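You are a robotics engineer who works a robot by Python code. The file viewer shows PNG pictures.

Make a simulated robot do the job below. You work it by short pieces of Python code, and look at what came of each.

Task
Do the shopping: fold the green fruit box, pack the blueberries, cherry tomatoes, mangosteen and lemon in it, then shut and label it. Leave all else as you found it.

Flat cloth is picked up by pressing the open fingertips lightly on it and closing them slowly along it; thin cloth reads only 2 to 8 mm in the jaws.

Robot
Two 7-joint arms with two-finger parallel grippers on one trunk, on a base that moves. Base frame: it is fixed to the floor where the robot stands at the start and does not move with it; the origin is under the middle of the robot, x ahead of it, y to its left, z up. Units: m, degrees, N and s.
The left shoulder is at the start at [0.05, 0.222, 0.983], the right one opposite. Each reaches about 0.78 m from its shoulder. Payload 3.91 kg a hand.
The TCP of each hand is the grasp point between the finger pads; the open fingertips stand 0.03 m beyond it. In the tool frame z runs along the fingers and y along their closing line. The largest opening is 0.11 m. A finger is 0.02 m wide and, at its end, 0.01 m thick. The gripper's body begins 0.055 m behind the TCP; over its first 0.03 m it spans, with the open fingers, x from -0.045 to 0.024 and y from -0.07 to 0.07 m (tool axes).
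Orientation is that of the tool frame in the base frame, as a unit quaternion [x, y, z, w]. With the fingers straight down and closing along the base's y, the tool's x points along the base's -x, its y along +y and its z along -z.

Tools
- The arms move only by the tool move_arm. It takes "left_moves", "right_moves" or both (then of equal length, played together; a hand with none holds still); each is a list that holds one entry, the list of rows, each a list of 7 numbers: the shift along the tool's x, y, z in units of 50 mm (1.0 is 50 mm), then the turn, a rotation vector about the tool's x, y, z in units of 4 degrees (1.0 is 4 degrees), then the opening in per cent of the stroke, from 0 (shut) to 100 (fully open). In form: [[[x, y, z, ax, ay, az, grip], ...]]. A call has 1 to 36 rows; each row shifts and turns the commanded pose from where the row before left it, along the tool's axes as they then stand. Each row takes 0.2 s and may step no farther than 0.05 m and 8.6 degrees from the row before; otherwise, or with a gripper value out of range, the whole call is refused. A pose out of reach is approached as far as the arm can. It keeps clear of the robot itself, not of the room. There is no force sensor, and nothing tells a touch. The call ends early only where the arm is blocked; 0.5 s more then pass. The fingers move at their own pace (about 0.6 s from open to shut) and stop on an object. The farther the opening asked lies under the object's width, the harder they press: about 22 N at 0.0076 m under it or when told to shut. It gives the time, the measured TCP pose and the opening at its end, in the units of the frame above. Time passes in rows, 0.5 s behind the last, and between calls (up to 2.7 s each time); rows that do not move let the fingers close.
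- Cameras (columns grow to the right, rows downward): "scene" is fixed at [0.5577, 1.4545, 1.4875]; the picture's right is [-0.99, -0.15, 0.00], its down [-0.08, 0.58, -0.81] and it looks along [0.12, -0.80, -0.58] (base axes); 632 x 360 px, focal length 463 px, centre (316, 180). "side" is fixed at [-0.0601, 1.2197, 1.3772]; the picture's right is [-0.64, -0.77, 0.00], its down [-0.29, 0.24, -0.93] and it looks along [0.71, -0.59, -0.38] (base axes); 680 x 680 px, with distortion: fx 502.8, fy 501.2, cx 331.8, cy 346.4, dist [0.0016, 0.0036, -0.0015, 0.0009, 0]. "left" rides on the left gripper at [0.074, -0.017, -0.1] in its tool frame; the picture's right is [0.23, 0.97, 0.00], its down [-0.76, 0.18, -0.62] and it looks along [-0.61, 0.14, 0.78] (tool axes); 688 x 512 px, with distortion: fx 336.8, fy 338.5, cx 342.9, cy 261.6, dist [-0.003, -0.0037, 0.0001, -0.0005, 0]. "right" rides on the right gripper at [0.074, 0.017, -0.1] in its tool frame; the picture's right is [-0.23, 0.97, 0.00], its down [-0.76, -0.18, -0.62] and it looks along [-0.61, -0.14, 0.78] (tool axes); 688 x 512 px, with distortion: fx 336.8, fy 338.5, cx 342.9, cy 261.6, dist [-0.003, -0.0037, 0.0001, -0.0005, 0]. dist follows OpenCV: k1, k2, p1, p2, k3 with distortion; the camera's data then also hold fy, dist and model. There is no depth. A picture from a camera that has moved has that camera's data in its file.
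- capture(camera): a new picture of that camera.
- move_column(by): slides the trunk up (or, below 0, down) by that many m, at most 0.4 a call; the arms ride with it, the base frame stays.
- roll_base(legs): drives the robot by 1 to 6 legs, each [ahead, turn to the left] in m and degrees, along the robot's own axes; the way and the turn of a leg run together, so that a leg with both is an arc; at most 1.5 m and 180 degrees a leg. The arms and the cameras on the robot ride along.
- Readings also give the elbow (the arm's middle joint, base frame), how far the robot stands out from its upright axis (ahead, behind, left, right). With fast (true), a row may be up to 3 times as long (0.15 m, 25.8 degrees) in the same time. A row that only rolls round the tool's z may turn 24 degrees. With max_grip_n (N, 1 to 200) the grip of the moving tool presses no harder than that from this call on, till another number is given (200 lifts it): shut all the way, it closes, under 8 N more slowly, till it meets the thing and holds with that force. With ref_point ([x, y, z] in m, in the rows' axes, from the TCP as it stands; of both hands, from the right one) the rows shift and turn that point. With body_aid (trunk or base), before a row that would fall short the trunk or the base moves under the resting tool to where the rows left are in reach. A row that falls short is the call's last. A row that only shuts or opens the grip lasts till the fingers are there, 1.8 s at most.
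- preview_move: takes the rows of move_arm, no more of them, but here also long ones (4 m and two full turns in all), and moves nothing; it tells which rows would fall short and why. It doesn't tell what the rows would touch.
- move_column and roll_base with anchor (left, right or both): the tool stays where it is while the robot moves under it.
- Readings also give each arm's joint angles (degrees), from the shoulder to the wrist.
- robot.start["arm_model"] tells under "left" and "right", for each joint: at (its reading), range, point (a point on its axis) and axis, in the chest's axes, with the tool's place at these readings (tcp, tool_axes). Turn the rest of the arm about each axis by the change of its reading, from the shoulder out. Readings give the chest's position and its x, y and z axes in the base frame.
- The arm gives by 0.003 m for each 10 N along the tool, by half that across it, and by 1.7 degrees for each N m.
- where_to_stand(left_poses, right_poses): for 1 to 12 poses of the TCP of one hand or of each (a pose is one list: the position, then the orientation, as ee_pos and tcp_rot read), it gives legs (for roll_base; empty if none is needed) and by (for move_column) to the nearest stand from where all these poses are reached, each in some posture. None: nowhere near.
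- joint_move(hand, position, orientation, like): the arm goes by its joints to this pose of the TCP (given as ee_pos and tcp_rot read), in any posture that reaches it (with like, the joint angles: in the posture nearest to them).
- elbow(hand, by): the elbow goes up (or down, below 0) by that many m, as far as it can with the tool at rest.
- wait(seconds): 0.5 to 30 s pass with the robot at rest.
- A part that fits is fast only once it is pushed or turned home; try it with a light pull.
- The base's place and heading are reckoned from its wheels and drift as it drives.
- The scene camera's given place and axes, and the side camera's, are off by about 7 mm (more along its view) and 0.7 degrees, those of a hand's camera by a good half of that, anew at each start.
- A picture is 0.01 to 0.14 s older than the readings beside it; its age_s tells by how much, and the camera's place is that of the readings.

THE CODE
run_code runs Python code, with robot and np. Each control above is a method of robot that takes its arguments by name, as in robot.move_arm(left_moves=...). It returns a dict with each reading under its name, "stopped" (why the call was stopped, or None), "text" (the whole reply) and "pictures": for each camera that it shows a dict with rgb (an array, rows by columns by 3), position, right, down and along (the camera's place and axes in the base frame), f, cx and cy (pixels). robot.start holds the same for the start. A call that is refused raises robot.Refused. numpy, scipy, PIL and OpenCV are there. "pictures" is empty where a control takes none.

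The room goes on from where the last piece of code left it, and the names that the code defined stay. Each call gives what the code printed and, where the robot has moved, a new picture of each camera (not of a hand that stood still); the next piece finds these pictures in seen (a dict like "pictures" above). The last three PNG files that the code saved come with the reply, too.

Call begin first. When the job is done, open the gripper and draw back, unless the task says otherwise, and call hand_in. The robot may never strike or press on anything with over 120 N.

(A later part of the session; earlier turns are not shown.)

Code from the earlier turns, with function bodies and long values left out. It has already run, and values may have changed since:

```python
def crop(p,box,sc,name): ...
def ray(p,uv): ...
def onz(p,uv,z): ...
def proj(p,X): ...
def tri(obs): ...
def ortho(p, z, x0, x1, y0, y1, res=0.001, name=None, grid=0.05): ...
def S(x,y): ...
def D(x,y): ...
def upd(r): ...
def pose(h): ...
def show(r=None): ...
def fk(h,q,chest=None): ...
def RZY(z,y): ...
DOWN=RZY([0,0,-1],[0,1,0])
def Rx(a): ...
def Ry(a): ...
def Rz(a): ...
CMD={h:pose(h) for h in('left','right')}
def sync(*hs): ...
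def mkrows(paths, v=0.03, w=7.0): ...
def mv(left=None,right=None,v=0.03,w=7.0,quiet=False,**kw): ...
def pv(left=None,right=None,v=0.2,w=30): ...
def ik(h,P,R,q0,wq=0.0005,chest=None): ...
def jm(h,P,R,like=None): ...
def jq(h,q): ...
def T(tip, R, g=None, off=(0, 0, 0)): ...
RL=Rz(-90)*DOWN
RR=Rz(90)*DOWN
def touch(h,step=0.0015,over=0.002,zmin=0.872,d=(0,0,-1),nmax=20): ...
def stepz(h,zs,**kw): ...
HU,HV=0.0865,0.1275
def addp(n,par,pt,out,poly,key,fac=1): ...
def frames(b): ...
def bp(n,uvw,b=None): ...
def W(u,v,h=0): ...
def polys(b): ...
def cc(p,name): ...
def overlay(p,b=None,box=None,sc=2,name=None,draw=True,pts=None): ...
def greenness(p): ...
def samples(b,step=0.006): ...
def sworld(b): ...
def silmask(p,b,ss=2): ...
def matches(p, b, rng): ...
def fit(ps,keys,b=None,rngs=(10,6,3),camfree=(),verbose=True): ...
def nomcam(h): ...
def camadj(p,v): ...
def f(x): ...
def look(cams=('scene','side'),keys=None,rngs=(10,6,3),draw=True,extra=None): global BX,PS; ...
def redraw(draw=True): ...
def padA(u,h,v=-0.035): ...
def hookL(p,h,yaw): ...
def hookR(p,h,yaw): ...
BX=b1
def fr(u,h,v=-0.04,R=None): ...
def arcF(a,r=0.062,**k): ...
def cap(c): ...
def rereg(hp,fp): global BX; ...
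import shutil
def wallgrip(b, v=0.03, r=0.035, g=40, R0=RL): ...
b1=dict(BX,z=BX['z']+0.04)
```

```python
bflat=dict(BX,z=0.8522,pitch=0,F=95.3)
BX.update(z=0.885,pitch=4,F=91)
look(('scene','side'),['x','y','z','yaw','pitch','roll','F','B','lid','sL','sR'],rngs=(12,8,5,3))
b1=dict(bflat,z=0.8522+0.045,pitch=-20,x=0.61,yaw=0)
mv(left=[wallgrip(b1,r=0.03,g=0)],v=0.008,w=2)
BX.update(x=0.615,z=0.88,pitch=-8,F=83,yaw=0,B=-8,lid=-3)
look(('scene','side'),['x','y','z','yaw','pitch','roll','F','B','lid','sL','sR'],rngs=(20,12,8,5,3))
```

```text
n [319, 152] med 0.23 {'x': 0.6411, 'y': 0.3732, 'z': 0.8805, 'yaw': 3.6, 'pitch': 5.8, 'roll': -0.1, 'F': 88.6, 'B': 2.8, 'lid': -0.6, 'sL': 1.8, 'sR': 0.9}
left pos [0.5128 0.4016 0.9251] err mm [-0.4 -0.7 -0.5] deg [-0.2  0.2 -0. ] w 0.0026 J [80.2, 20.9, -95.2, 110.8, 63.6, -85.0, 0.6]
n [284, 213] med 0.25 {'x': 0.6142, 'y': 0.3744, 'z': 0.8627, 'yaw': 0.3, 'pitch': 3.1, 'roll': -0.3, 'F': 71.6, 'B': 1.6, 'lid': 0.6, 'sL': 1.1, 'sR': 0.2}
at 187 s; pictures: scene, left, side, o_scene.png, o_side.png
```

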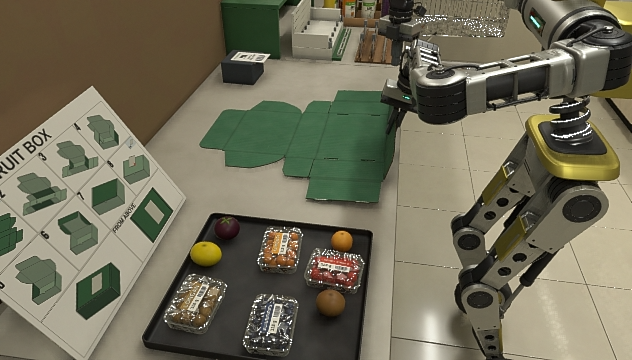

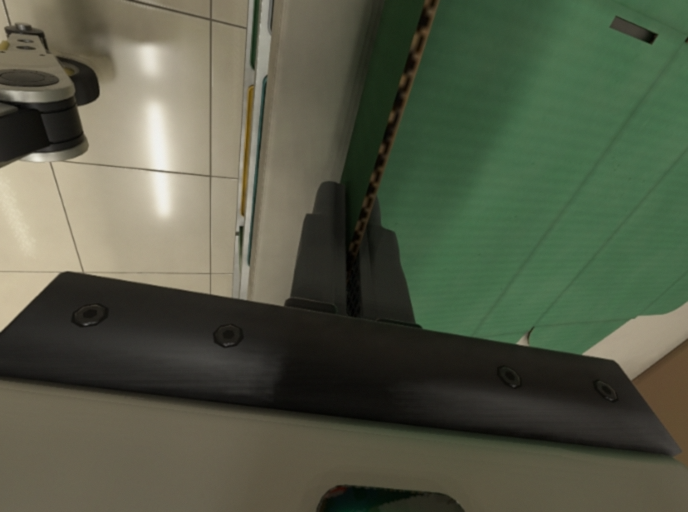

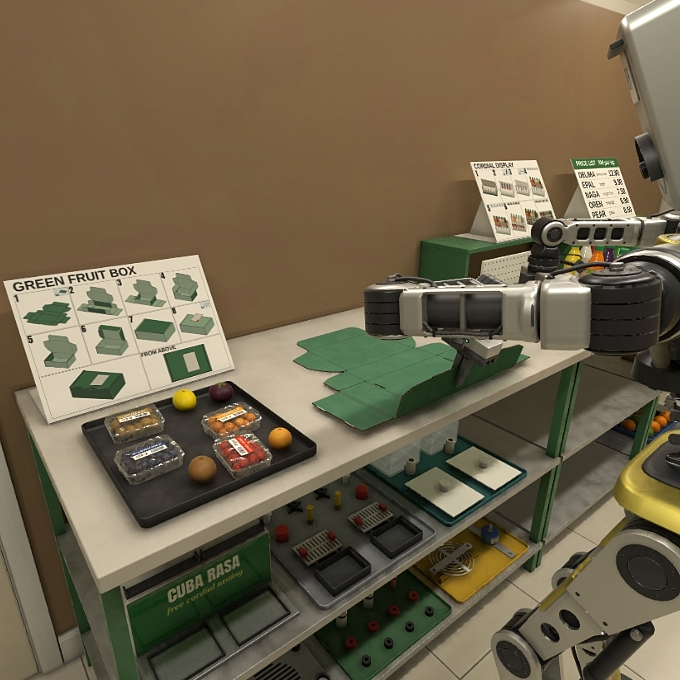

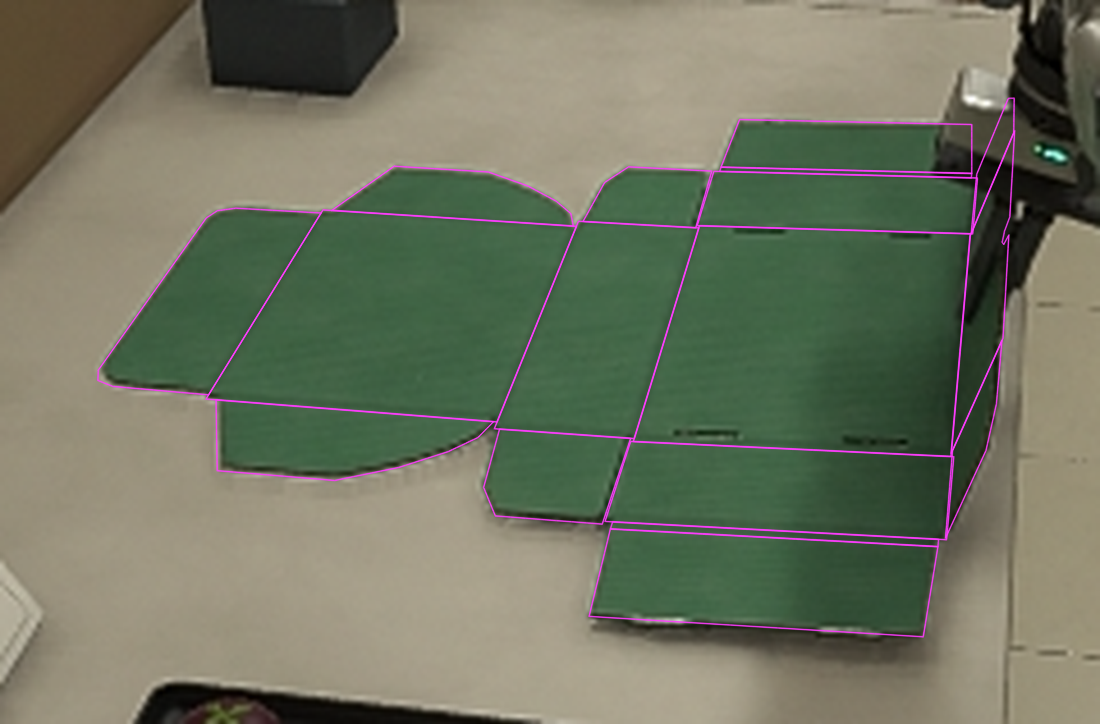

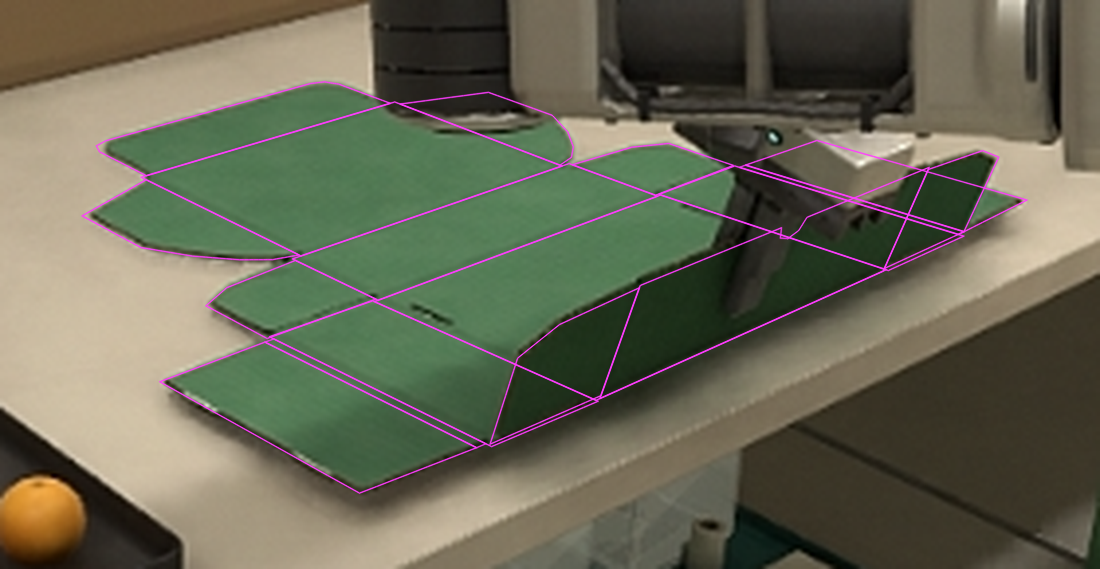

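```python
b1=dict(bflat,x=0.61,y=0.3735,yaw=0,z=0.8522+0.006,F=92)
mv(left=[wallgrip(b1,r=0.03,g=0)],v=0.01,w=4)
b1=dict(b1,x=0.55)
mv(left=[wallgrip(b1,r=0.03,g=0),wallgrip(dict(b1,z=0.8525),r=0.03,g=0)],v=0.01,w=4)
BX=dict(b1,z=0.8522)
look(('scene','side'),['x','y','yaw','F'])
RHr=Rx(10)*RR
mv(right=[T(W(0.135,-0.085,0.12),RHr,0),T(W(0.135,-0.085,0.004),RHr,0)])
mv(right=[T(W(0.135,-0.085,-0.004),RHr,0)],v=0.004)
def tilted(b,a,F):
    h=bp('base',(HU,0),b); c=dict(b,pitch=a,F=F,B=a); d=h-bp('base',(HU,0),c)
    c['x']+=d[0];c['y']+=d[1];c['z']+=d[2]; return c
bF=dict(BX)
path=[wallgrip(tilted(bF,a,92-max(0,min(a,33))),r=0.03,g=0) for a in range(5,61,5)]
r=pv(left=path)
```

```text
left pos [0.5229 0.4042 0.9185] err mm [-2.4  0.7  0.3] deg [-0.2 -0.3  0.2] w 0.0026 J [78.4, 18.6, -91.0, 96.1, 80.3, -86.8, -13.6]
left pos [0.465  0.4039 0.9117] err mm [-0.3  0.4 -0.8] deg [-0.1  0.2  0.2] w 0.0026 J [77.2, 20.9, -93.7, 108.7, 78.2, -86.1, -3.0]
n [319, 295] med 0.27 {'x': 0.5505, 'y': 0.3725, 'yaw': 0.5, 'F': 90.3}
right pos [0.6866 0.2846 0.887 ] err mm [0.3 1.1 1.3] deg [-0.  -0.1 -0.1] w 0.0001 J [77.3, 18.7, -89.1, 57.3, 89.4, -74.5, -51.0]
right pos [0.6863 0.2835 0.8843] err mm [ 0.  -0.   6.6] deg [ 0.1 -0.2 -0.1] w 0.0001 J [76.9, 18.6, -89.0, 56.9, 89.3, -74.1, -51.4]
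every row is in reach
at 195 s; pictures: scene, right, left, side, o_scene.png, o_side.png
```

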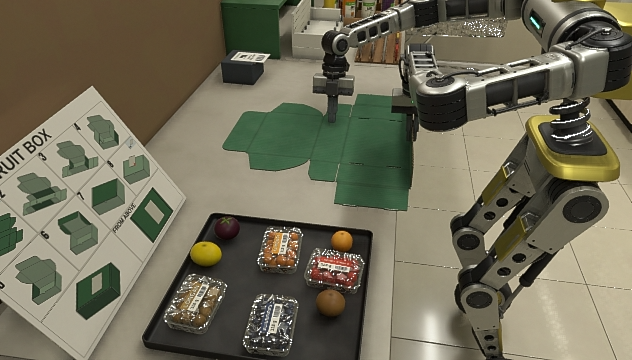

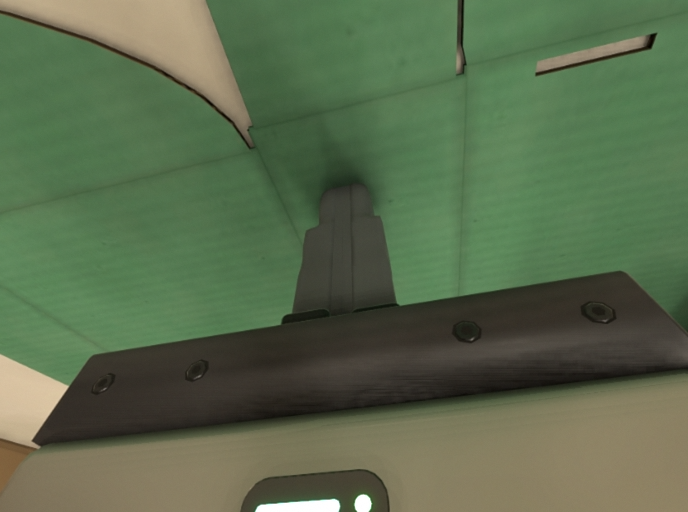

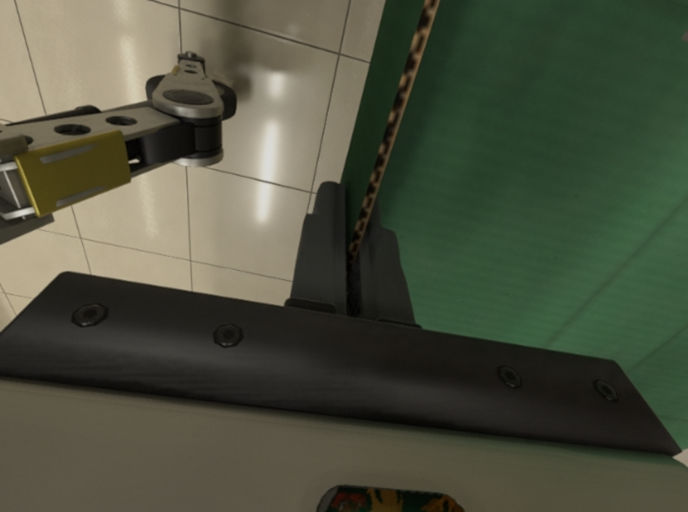

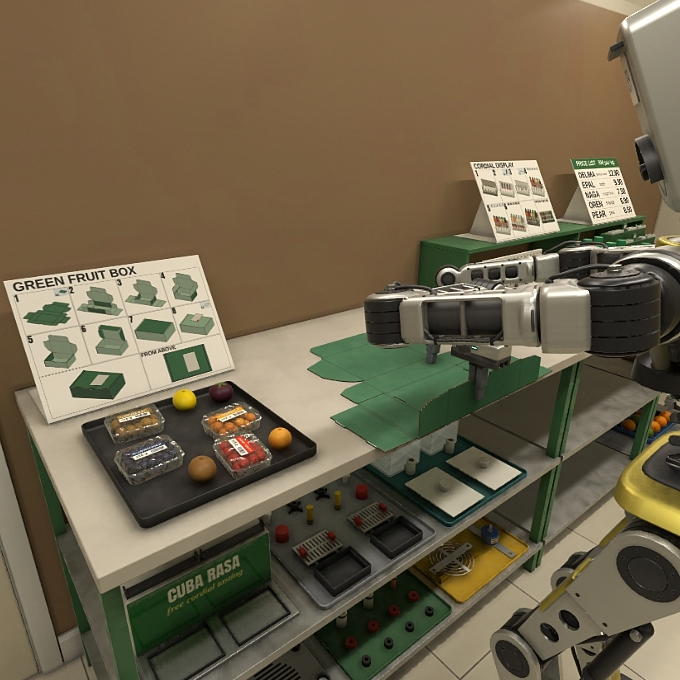

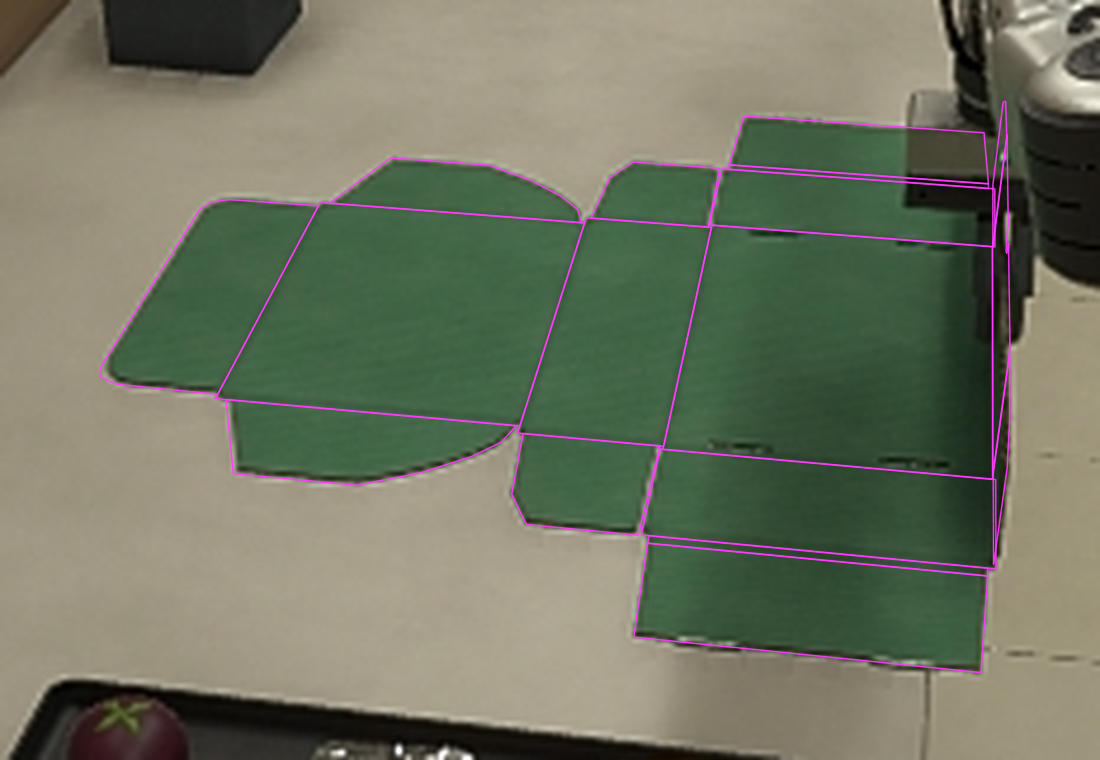

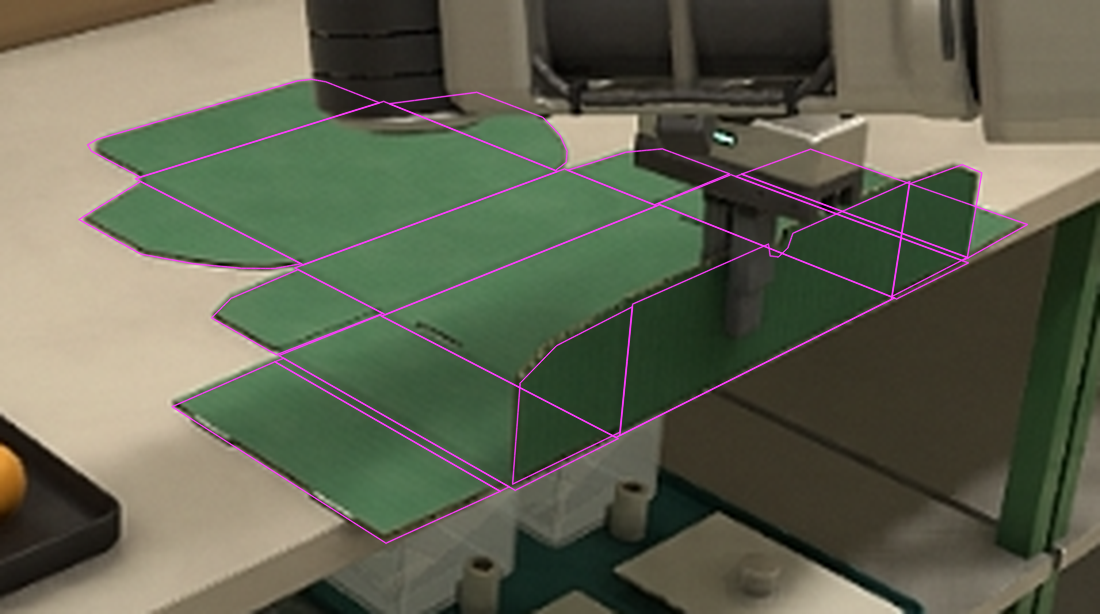

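```python
mv(left=path[:6],v=0.008,w=4)
BX=tilted(bF,30,62)
look(('scene','side'),['x','y','z','yaw','pitch','roll','F','B'])
```

```text
left pos [0.4858 0.4035 0.999 ] err mm [-2.9  1.5  0.3] deg [ 0.   0.3 -0.2] w 0.0026 J [85.8, 20.3, -84.8, 106.2, 89.7, -94.8, -5.4]
n [320, 228] med 0.5 {'x': 0.5589, 'y': 0.3769, 'z': 0.8992, 'yaw': 0.5, 'pitch': 28.2, 'roll': 0.2, 'F': 65.1, 'B': 27.2}
at 197 s; pictures: scene, left, side, o_scene.png, o_side.png
```

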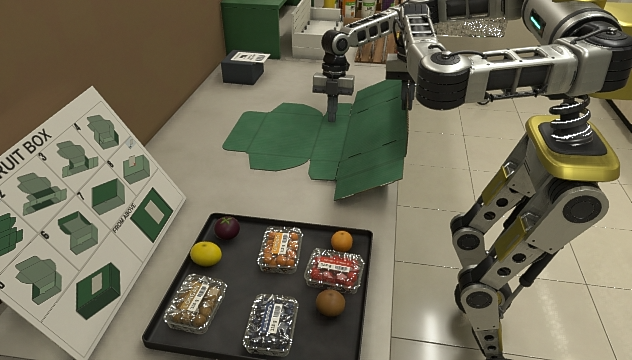

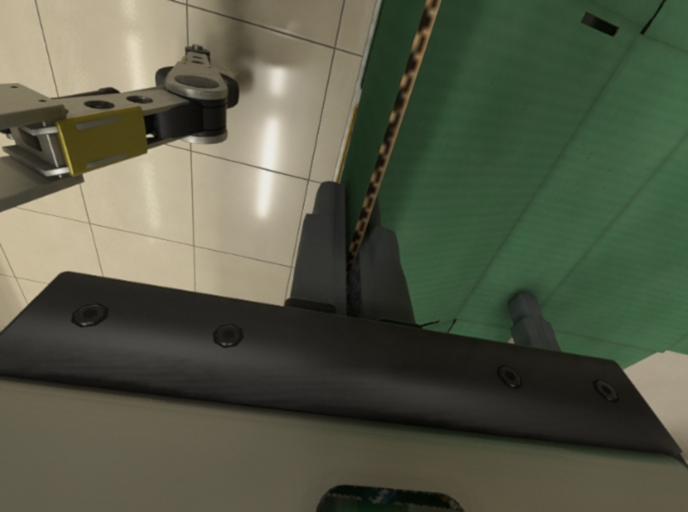

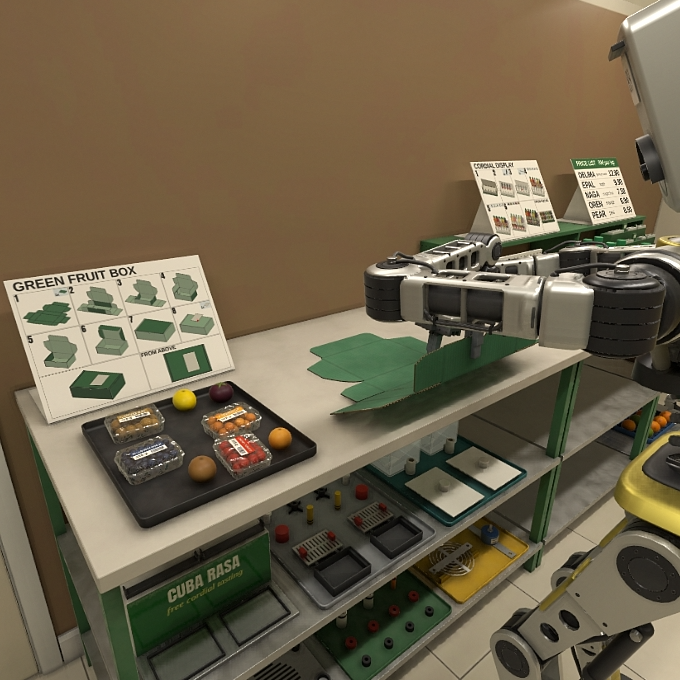

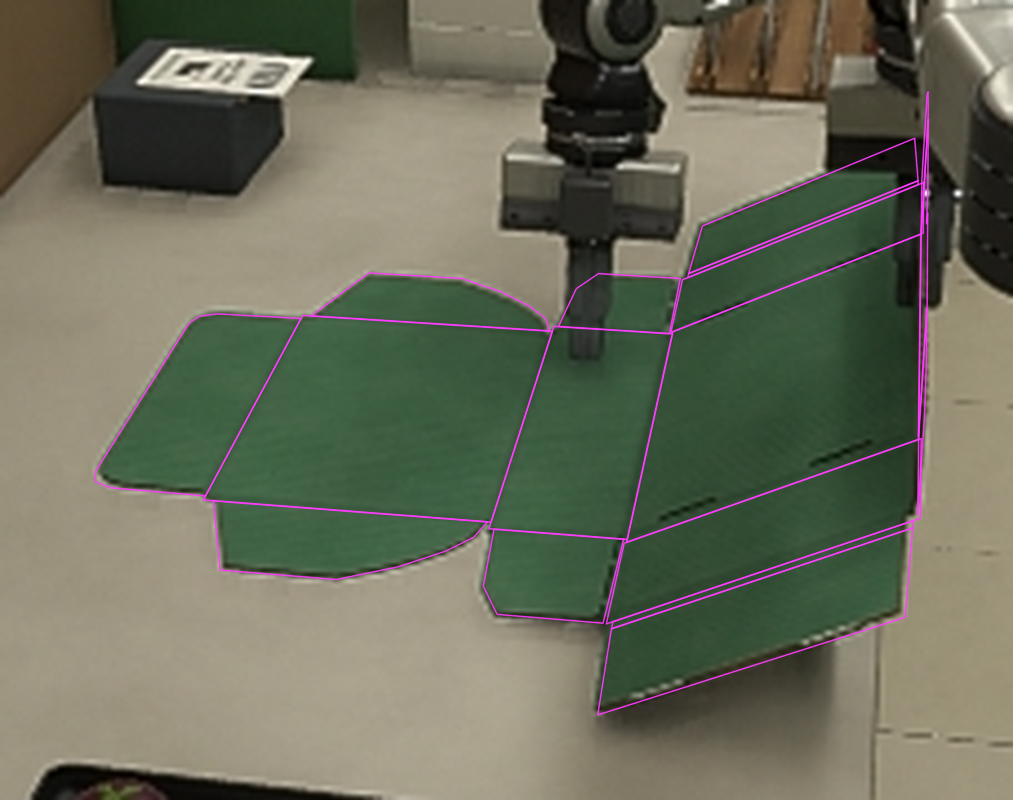

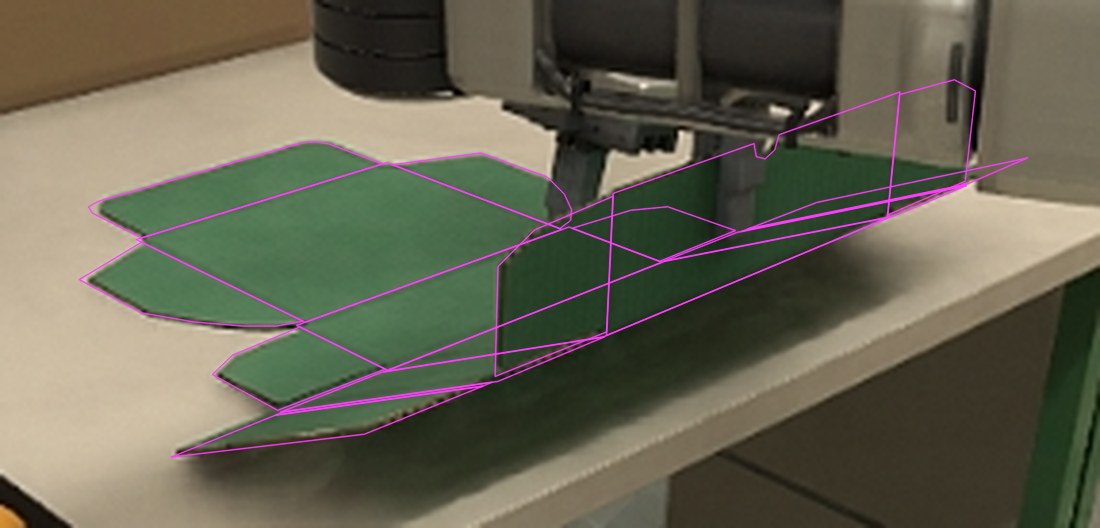

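```python
mv(left=path[6:11],v=0.008,w=4)
BX=tilted(bF,54,60)
look(('scene','side'),['x','y','z','yaw','pitch','roll','F','B']); show()
```

```text
left pos [0.56   0.4037 1.0482] err mm [-1.6  1.1 -0.6] deg [ 0.1  0.  -0.3] w 0.0026 J [91.4, 8.8, -85.8, 65.7, 110.2, -107.6, -30.2]
n [394, 182] med 0.25 {'x': 0.5866, 'y': 0.3742, 'z': 0.925, 'yaw': 0.5, 'pitch': 53.7, 'roll': 0.1, 'F': 59.0, 'B': 53.2}
t 200.8 stopped None base [0.1181, 0.368, 1.7] chest [0.1176, 0.3712, 1.19] out [0.622, 0.293, 0.312, 0.358]
  left [0.56   0.4037 1.0482] z [-0.407 -0.001 -0.914] y [ 0.914  0.004 -0.407] w 0.0026 J [91.4, 8.8, -85.8, 65.7, 110.2, -107.6, -30.2] elb [0.4585, 0.6276, 1.198]
  right [0.6887 0.2838 0.8845] z [ 0.007  0.173 -0.985] y [-1.     0.002 -0.007] w 0.0001 J [77.0, 18.2, -90.1, 56.0, 89.8, -73.2, -51.7] elb [0.4559, 0.0823, 1.1233]
at 201 s; pictures: scene, left, side, o_scene.png, o_side.png
```

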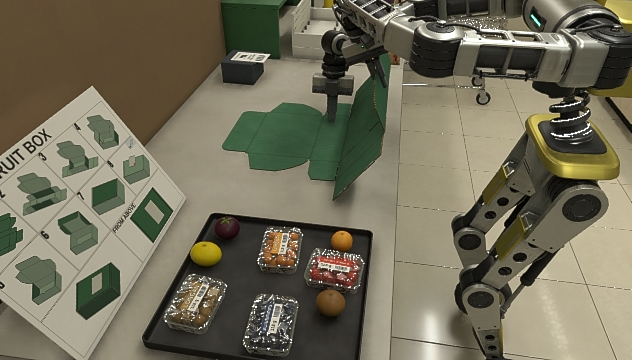

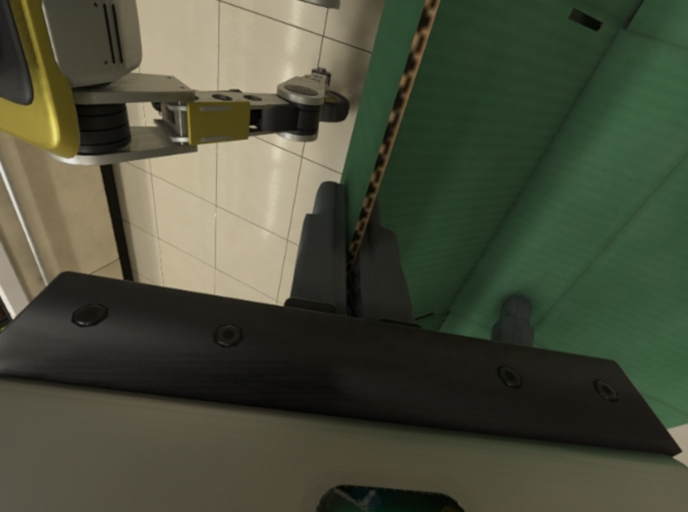

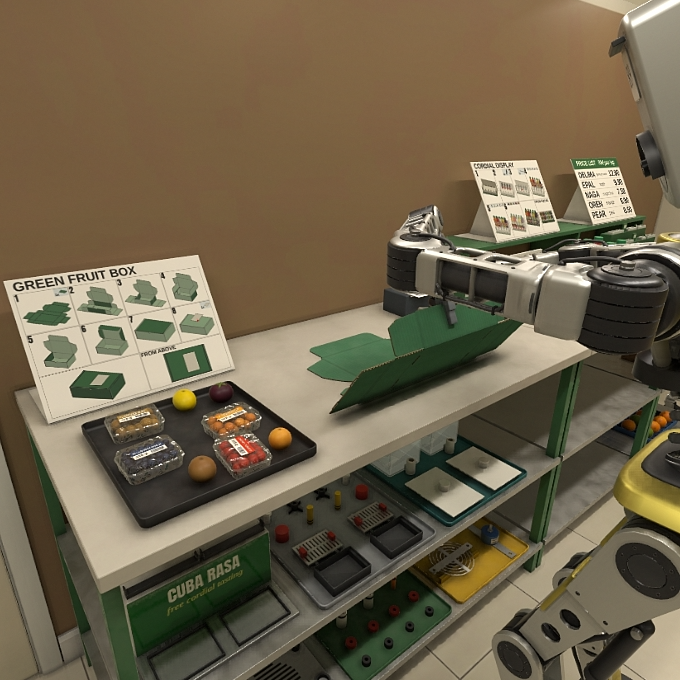

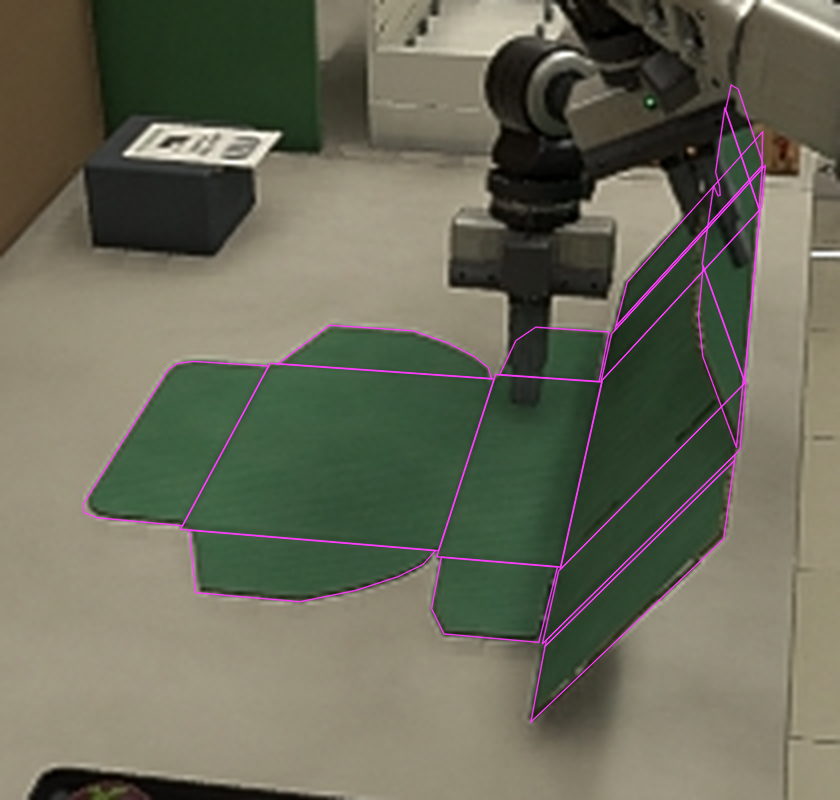

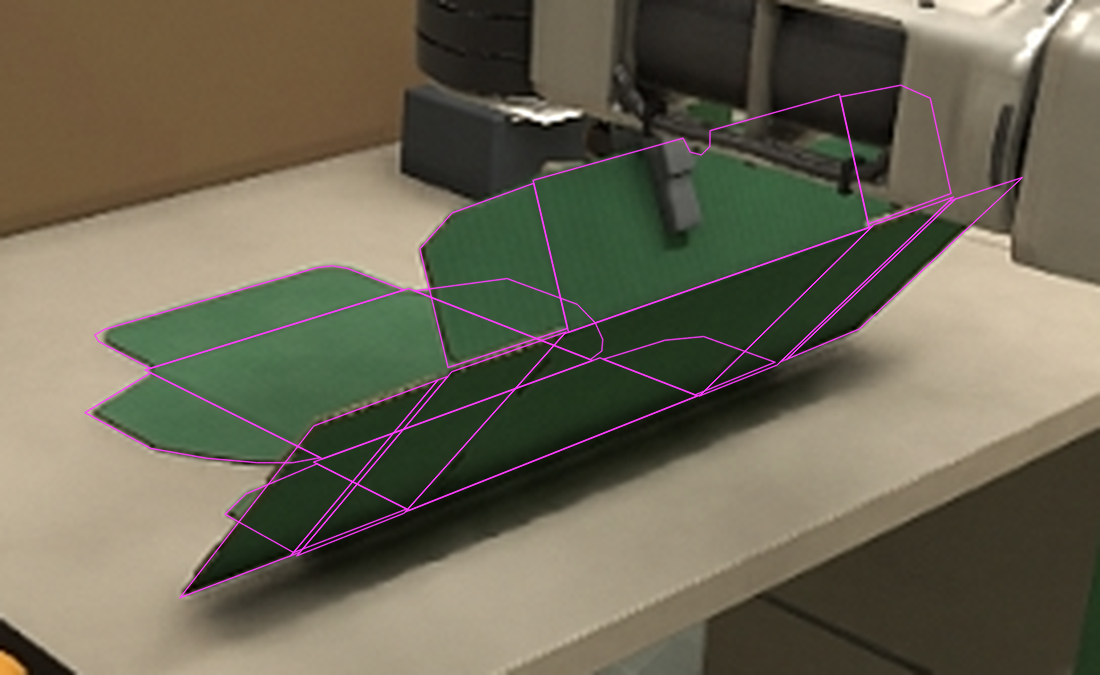

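```python
upd(robot.wait(seconds=3))
mv(left=path[6:10][::-1],v=0.01,w=4)
mv(right=[T(W(0,0)*0+np.array([0.69,0.27,0.95]),RHr,0),T((0.69,0.16,1.04),RHr,0),T((0.66,0.06,1.06),RR,0)])
mv(left=path[:6][::-1]+[wallgrip(dict(bF,z=0.8525,F=92),r=0.03,g=0)],v=0.01,w=4)
BX=dict(bF,B=12)
look(('scene','side'),['x','y','yaw','F','B','lid'],rngs=(25,14,8,4,3))
```

```text
left pos [0.4981 0.4013 1.0118] err mm [-0.8 -0.7  0.5] deg [-0.2 -0.2  0.1] w 0.0026 J [94.4, 19.9, -91.7, 102.6, 97.7, -89.2, -8.4]
right pos [0.6609 0.0595 1.0919] err mm [ 0.9 -0.5  1.9] deg [ 0.2 -0.   0. ] w 0.0001 J [97.0, 46.2, -83.6, 70.1, 90.9, -102.3, -64.2]
left pos [0.4655 0.4019 0.913 ] err mm [-0.   0.2  0.5] deg [-0.1  0.  -0. ] w 0.0026 J [84.5, 20.0, -100.2, 109.0, 83.0, -80.3, -1.1]
n [235, 266] med 0.48 {'x': 0.5515, 'y': 0.3708, 'yaw': 0.9, 'F': 90.2, 'B': 25.6, 'lid': -1.4}
at 212 s; pictures: scene, right, left, side, o_scene.png, o_side.png
```

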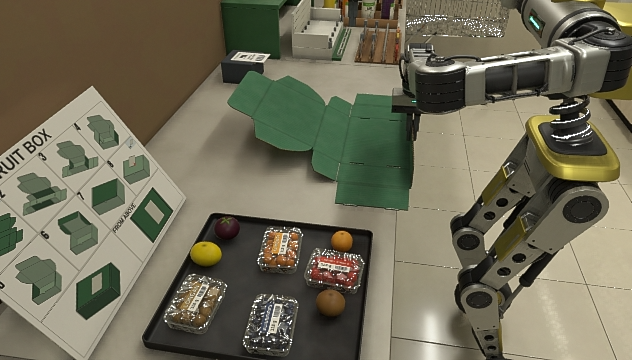

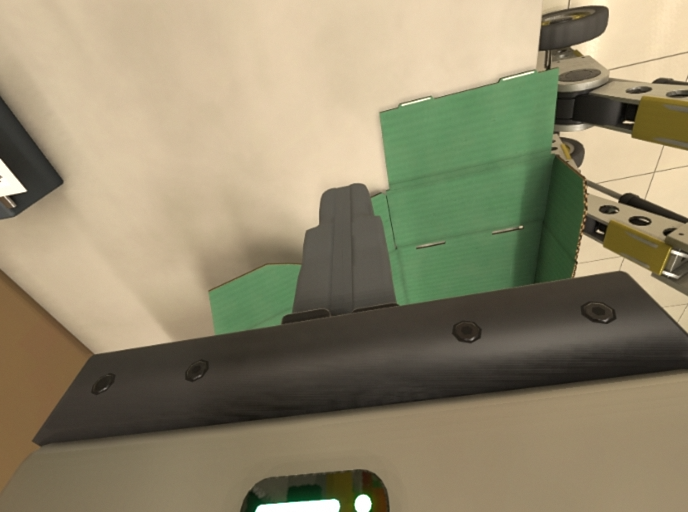

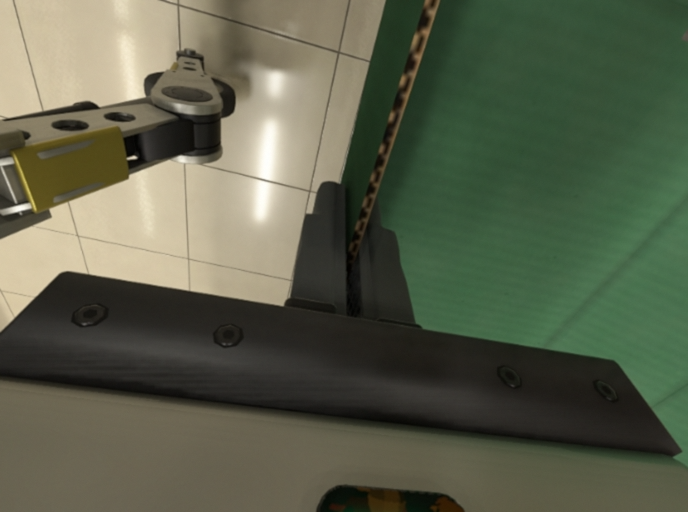

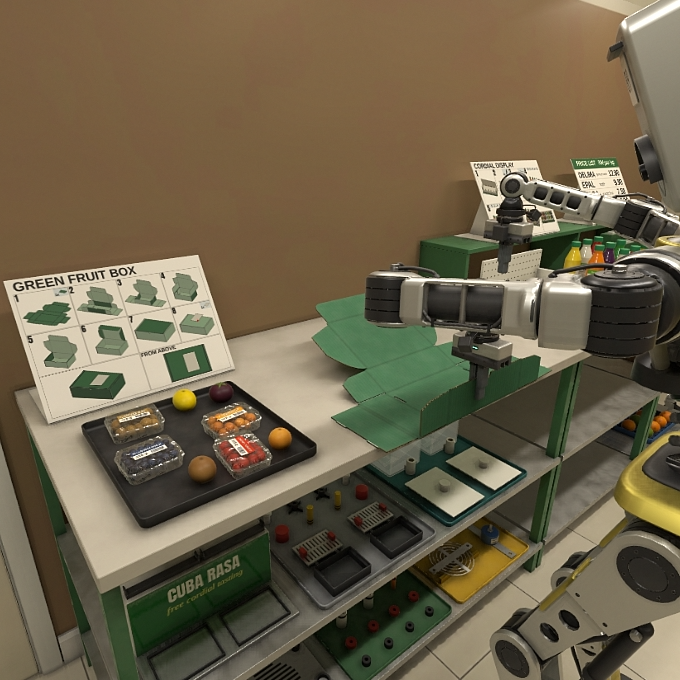

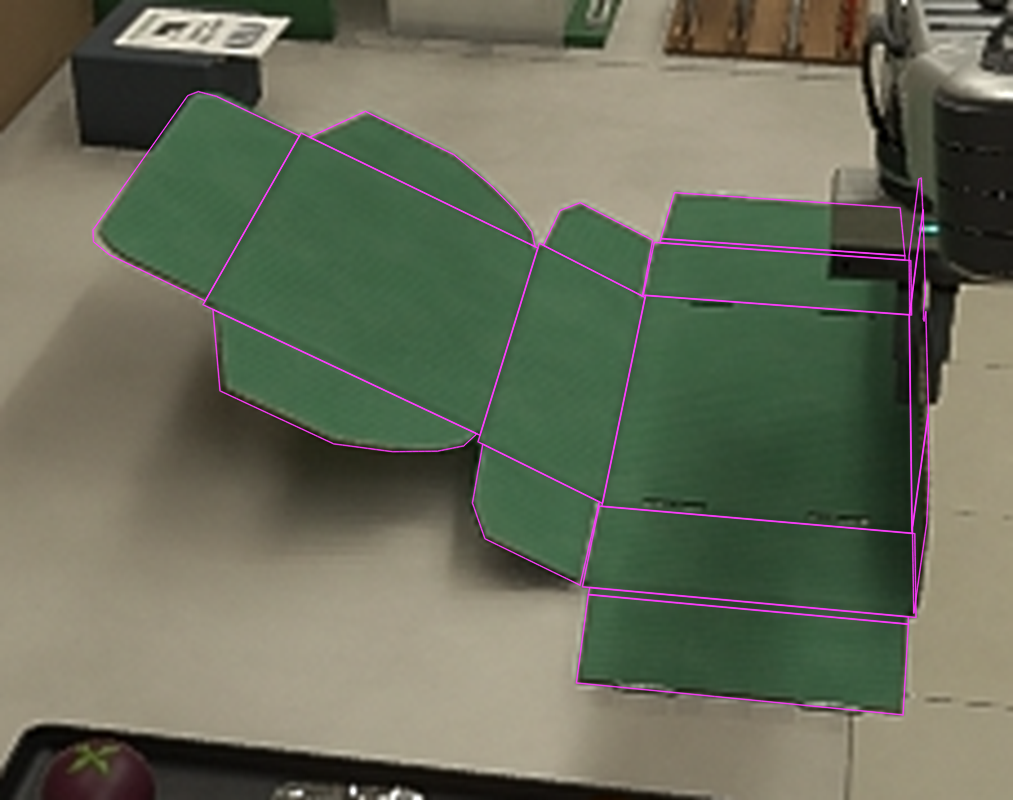

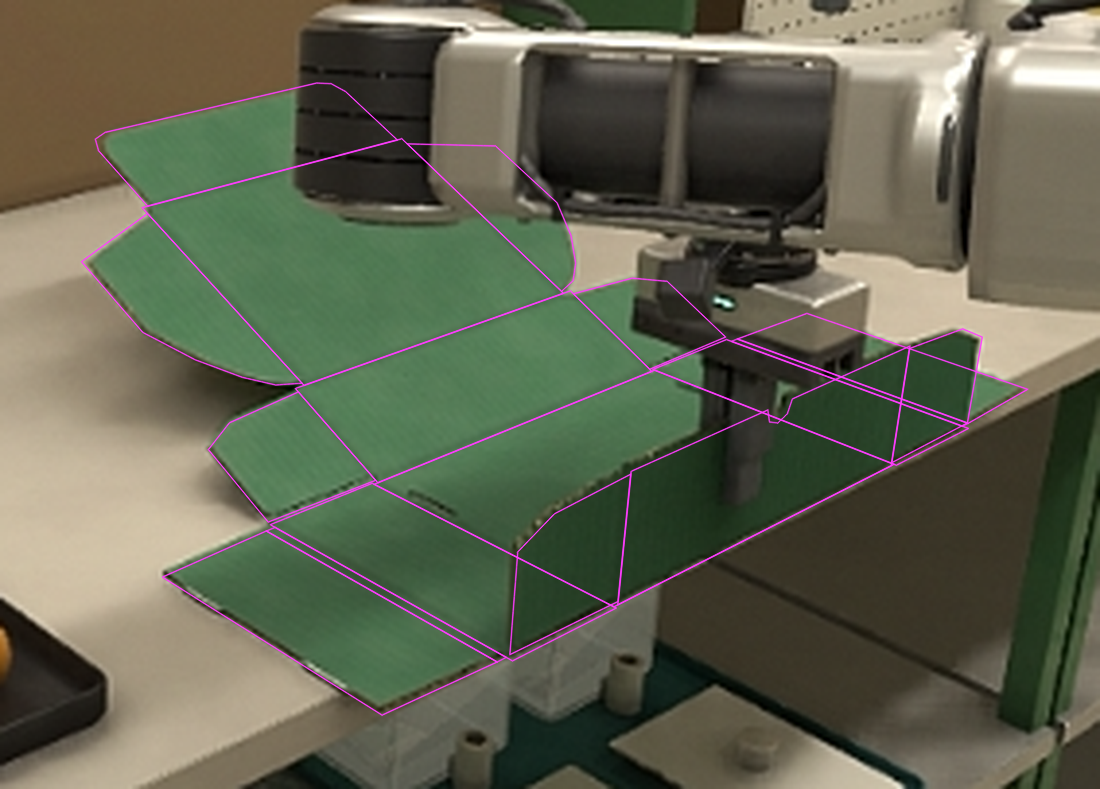

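```python
mv(left=[(None,None,40)],max_grip_n=200)
mv(left=[(CMD['left'][0]+[0,0,0.09],None,None),((0.46,0.56,1.10),Rz(-70)*DOWN,100)],right=[((0.52,0.08,1.12),Rz(80)*DOWN,100)])
r=upd(robot.roll_base(legs=[[0.085,0]]));
r=upd(robot.move_column(by=-0.085)); sync(); show()
hp=[cap('left'),cap('right')]; fp=[cap('scene'),cap('side')]
BX=fit(fp,['x','y','yaw','F','B','lid','pitch','z'],BX)
for p in hp: fit([p],['x','y','yaw'],BX)
PS={'scene':fp[0],'left':hp[0],'right':hp[1]}; redraw()
```

```text
left pos [0.4655 0.402  0.9128] err mm [-0.   0.3  0.3] deg [ 0.3 -0.1 -0.2] w 0.0437 J [84.5, 19.7, -100.2, 108.8, 83.1, -80.6, -1.0]
left pos [0.4596 0.5609 1.101 ] err mm [-0.4  0.9  1. ] deg [ 0. -0.  0.] w 0.1099 J [105.2, 52.2, -84.4, 122.6, 107.7, -99.7, 0.9]
right pos [0.5189 0.0807 1.1209] err mm [-1.1  0.7  0.9] deg [ 0.1 -0.2  0.3] w 0.1101 J [100.4, 65.0, -77.8, 108.8, 101.4, -108.8, -32.7]
t 219.4 stopped None base [0.2043, 0.3715, 1.5] chest [0.2051, 0.374, 1.1011] out [0.464, 0.293, 0.506, 0.55]
  left [0.5437 0.5627 1.0183] z [ 0.  0. -1.] y [0.939 0.343 0.   ] w 0.1099 J [105.2, 52.2, -84.5, 122.8, 107.6, -99.5, 0.9] elb [0.4332, 0.8255, 1.1531]
  right [0.6046 0.0805 1.0365] z [ 0.002  0.001 -1.   ] y [-0.986  0.168 -0.001] w 0.1101 J [100.7, 65.1, -78.4, 108.8, 101.4, -108.5, -32.8] elb [0.4081, -0.1075, 1.1273]
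n [202, 148] med 0.27 {'x': 0.5499, 'y': 0.3739, 'yaw': 0.7, 'F': 79.9, 'B': 25.4, 'lid': -1.0, 'pitch': 0.2, 'z': 0.8539}
n [39] med 0.14 {'x': 0.5494, 'y': 0.3719, 'yaw': 0.4}
n [64] med 0.3 {'x': 0.5489, 'y': 0.3701, 'yaw': 0.7}
at 219 s; pictures: scene, right, left, side, o_scene.png, o_left.png, o_right.png
```

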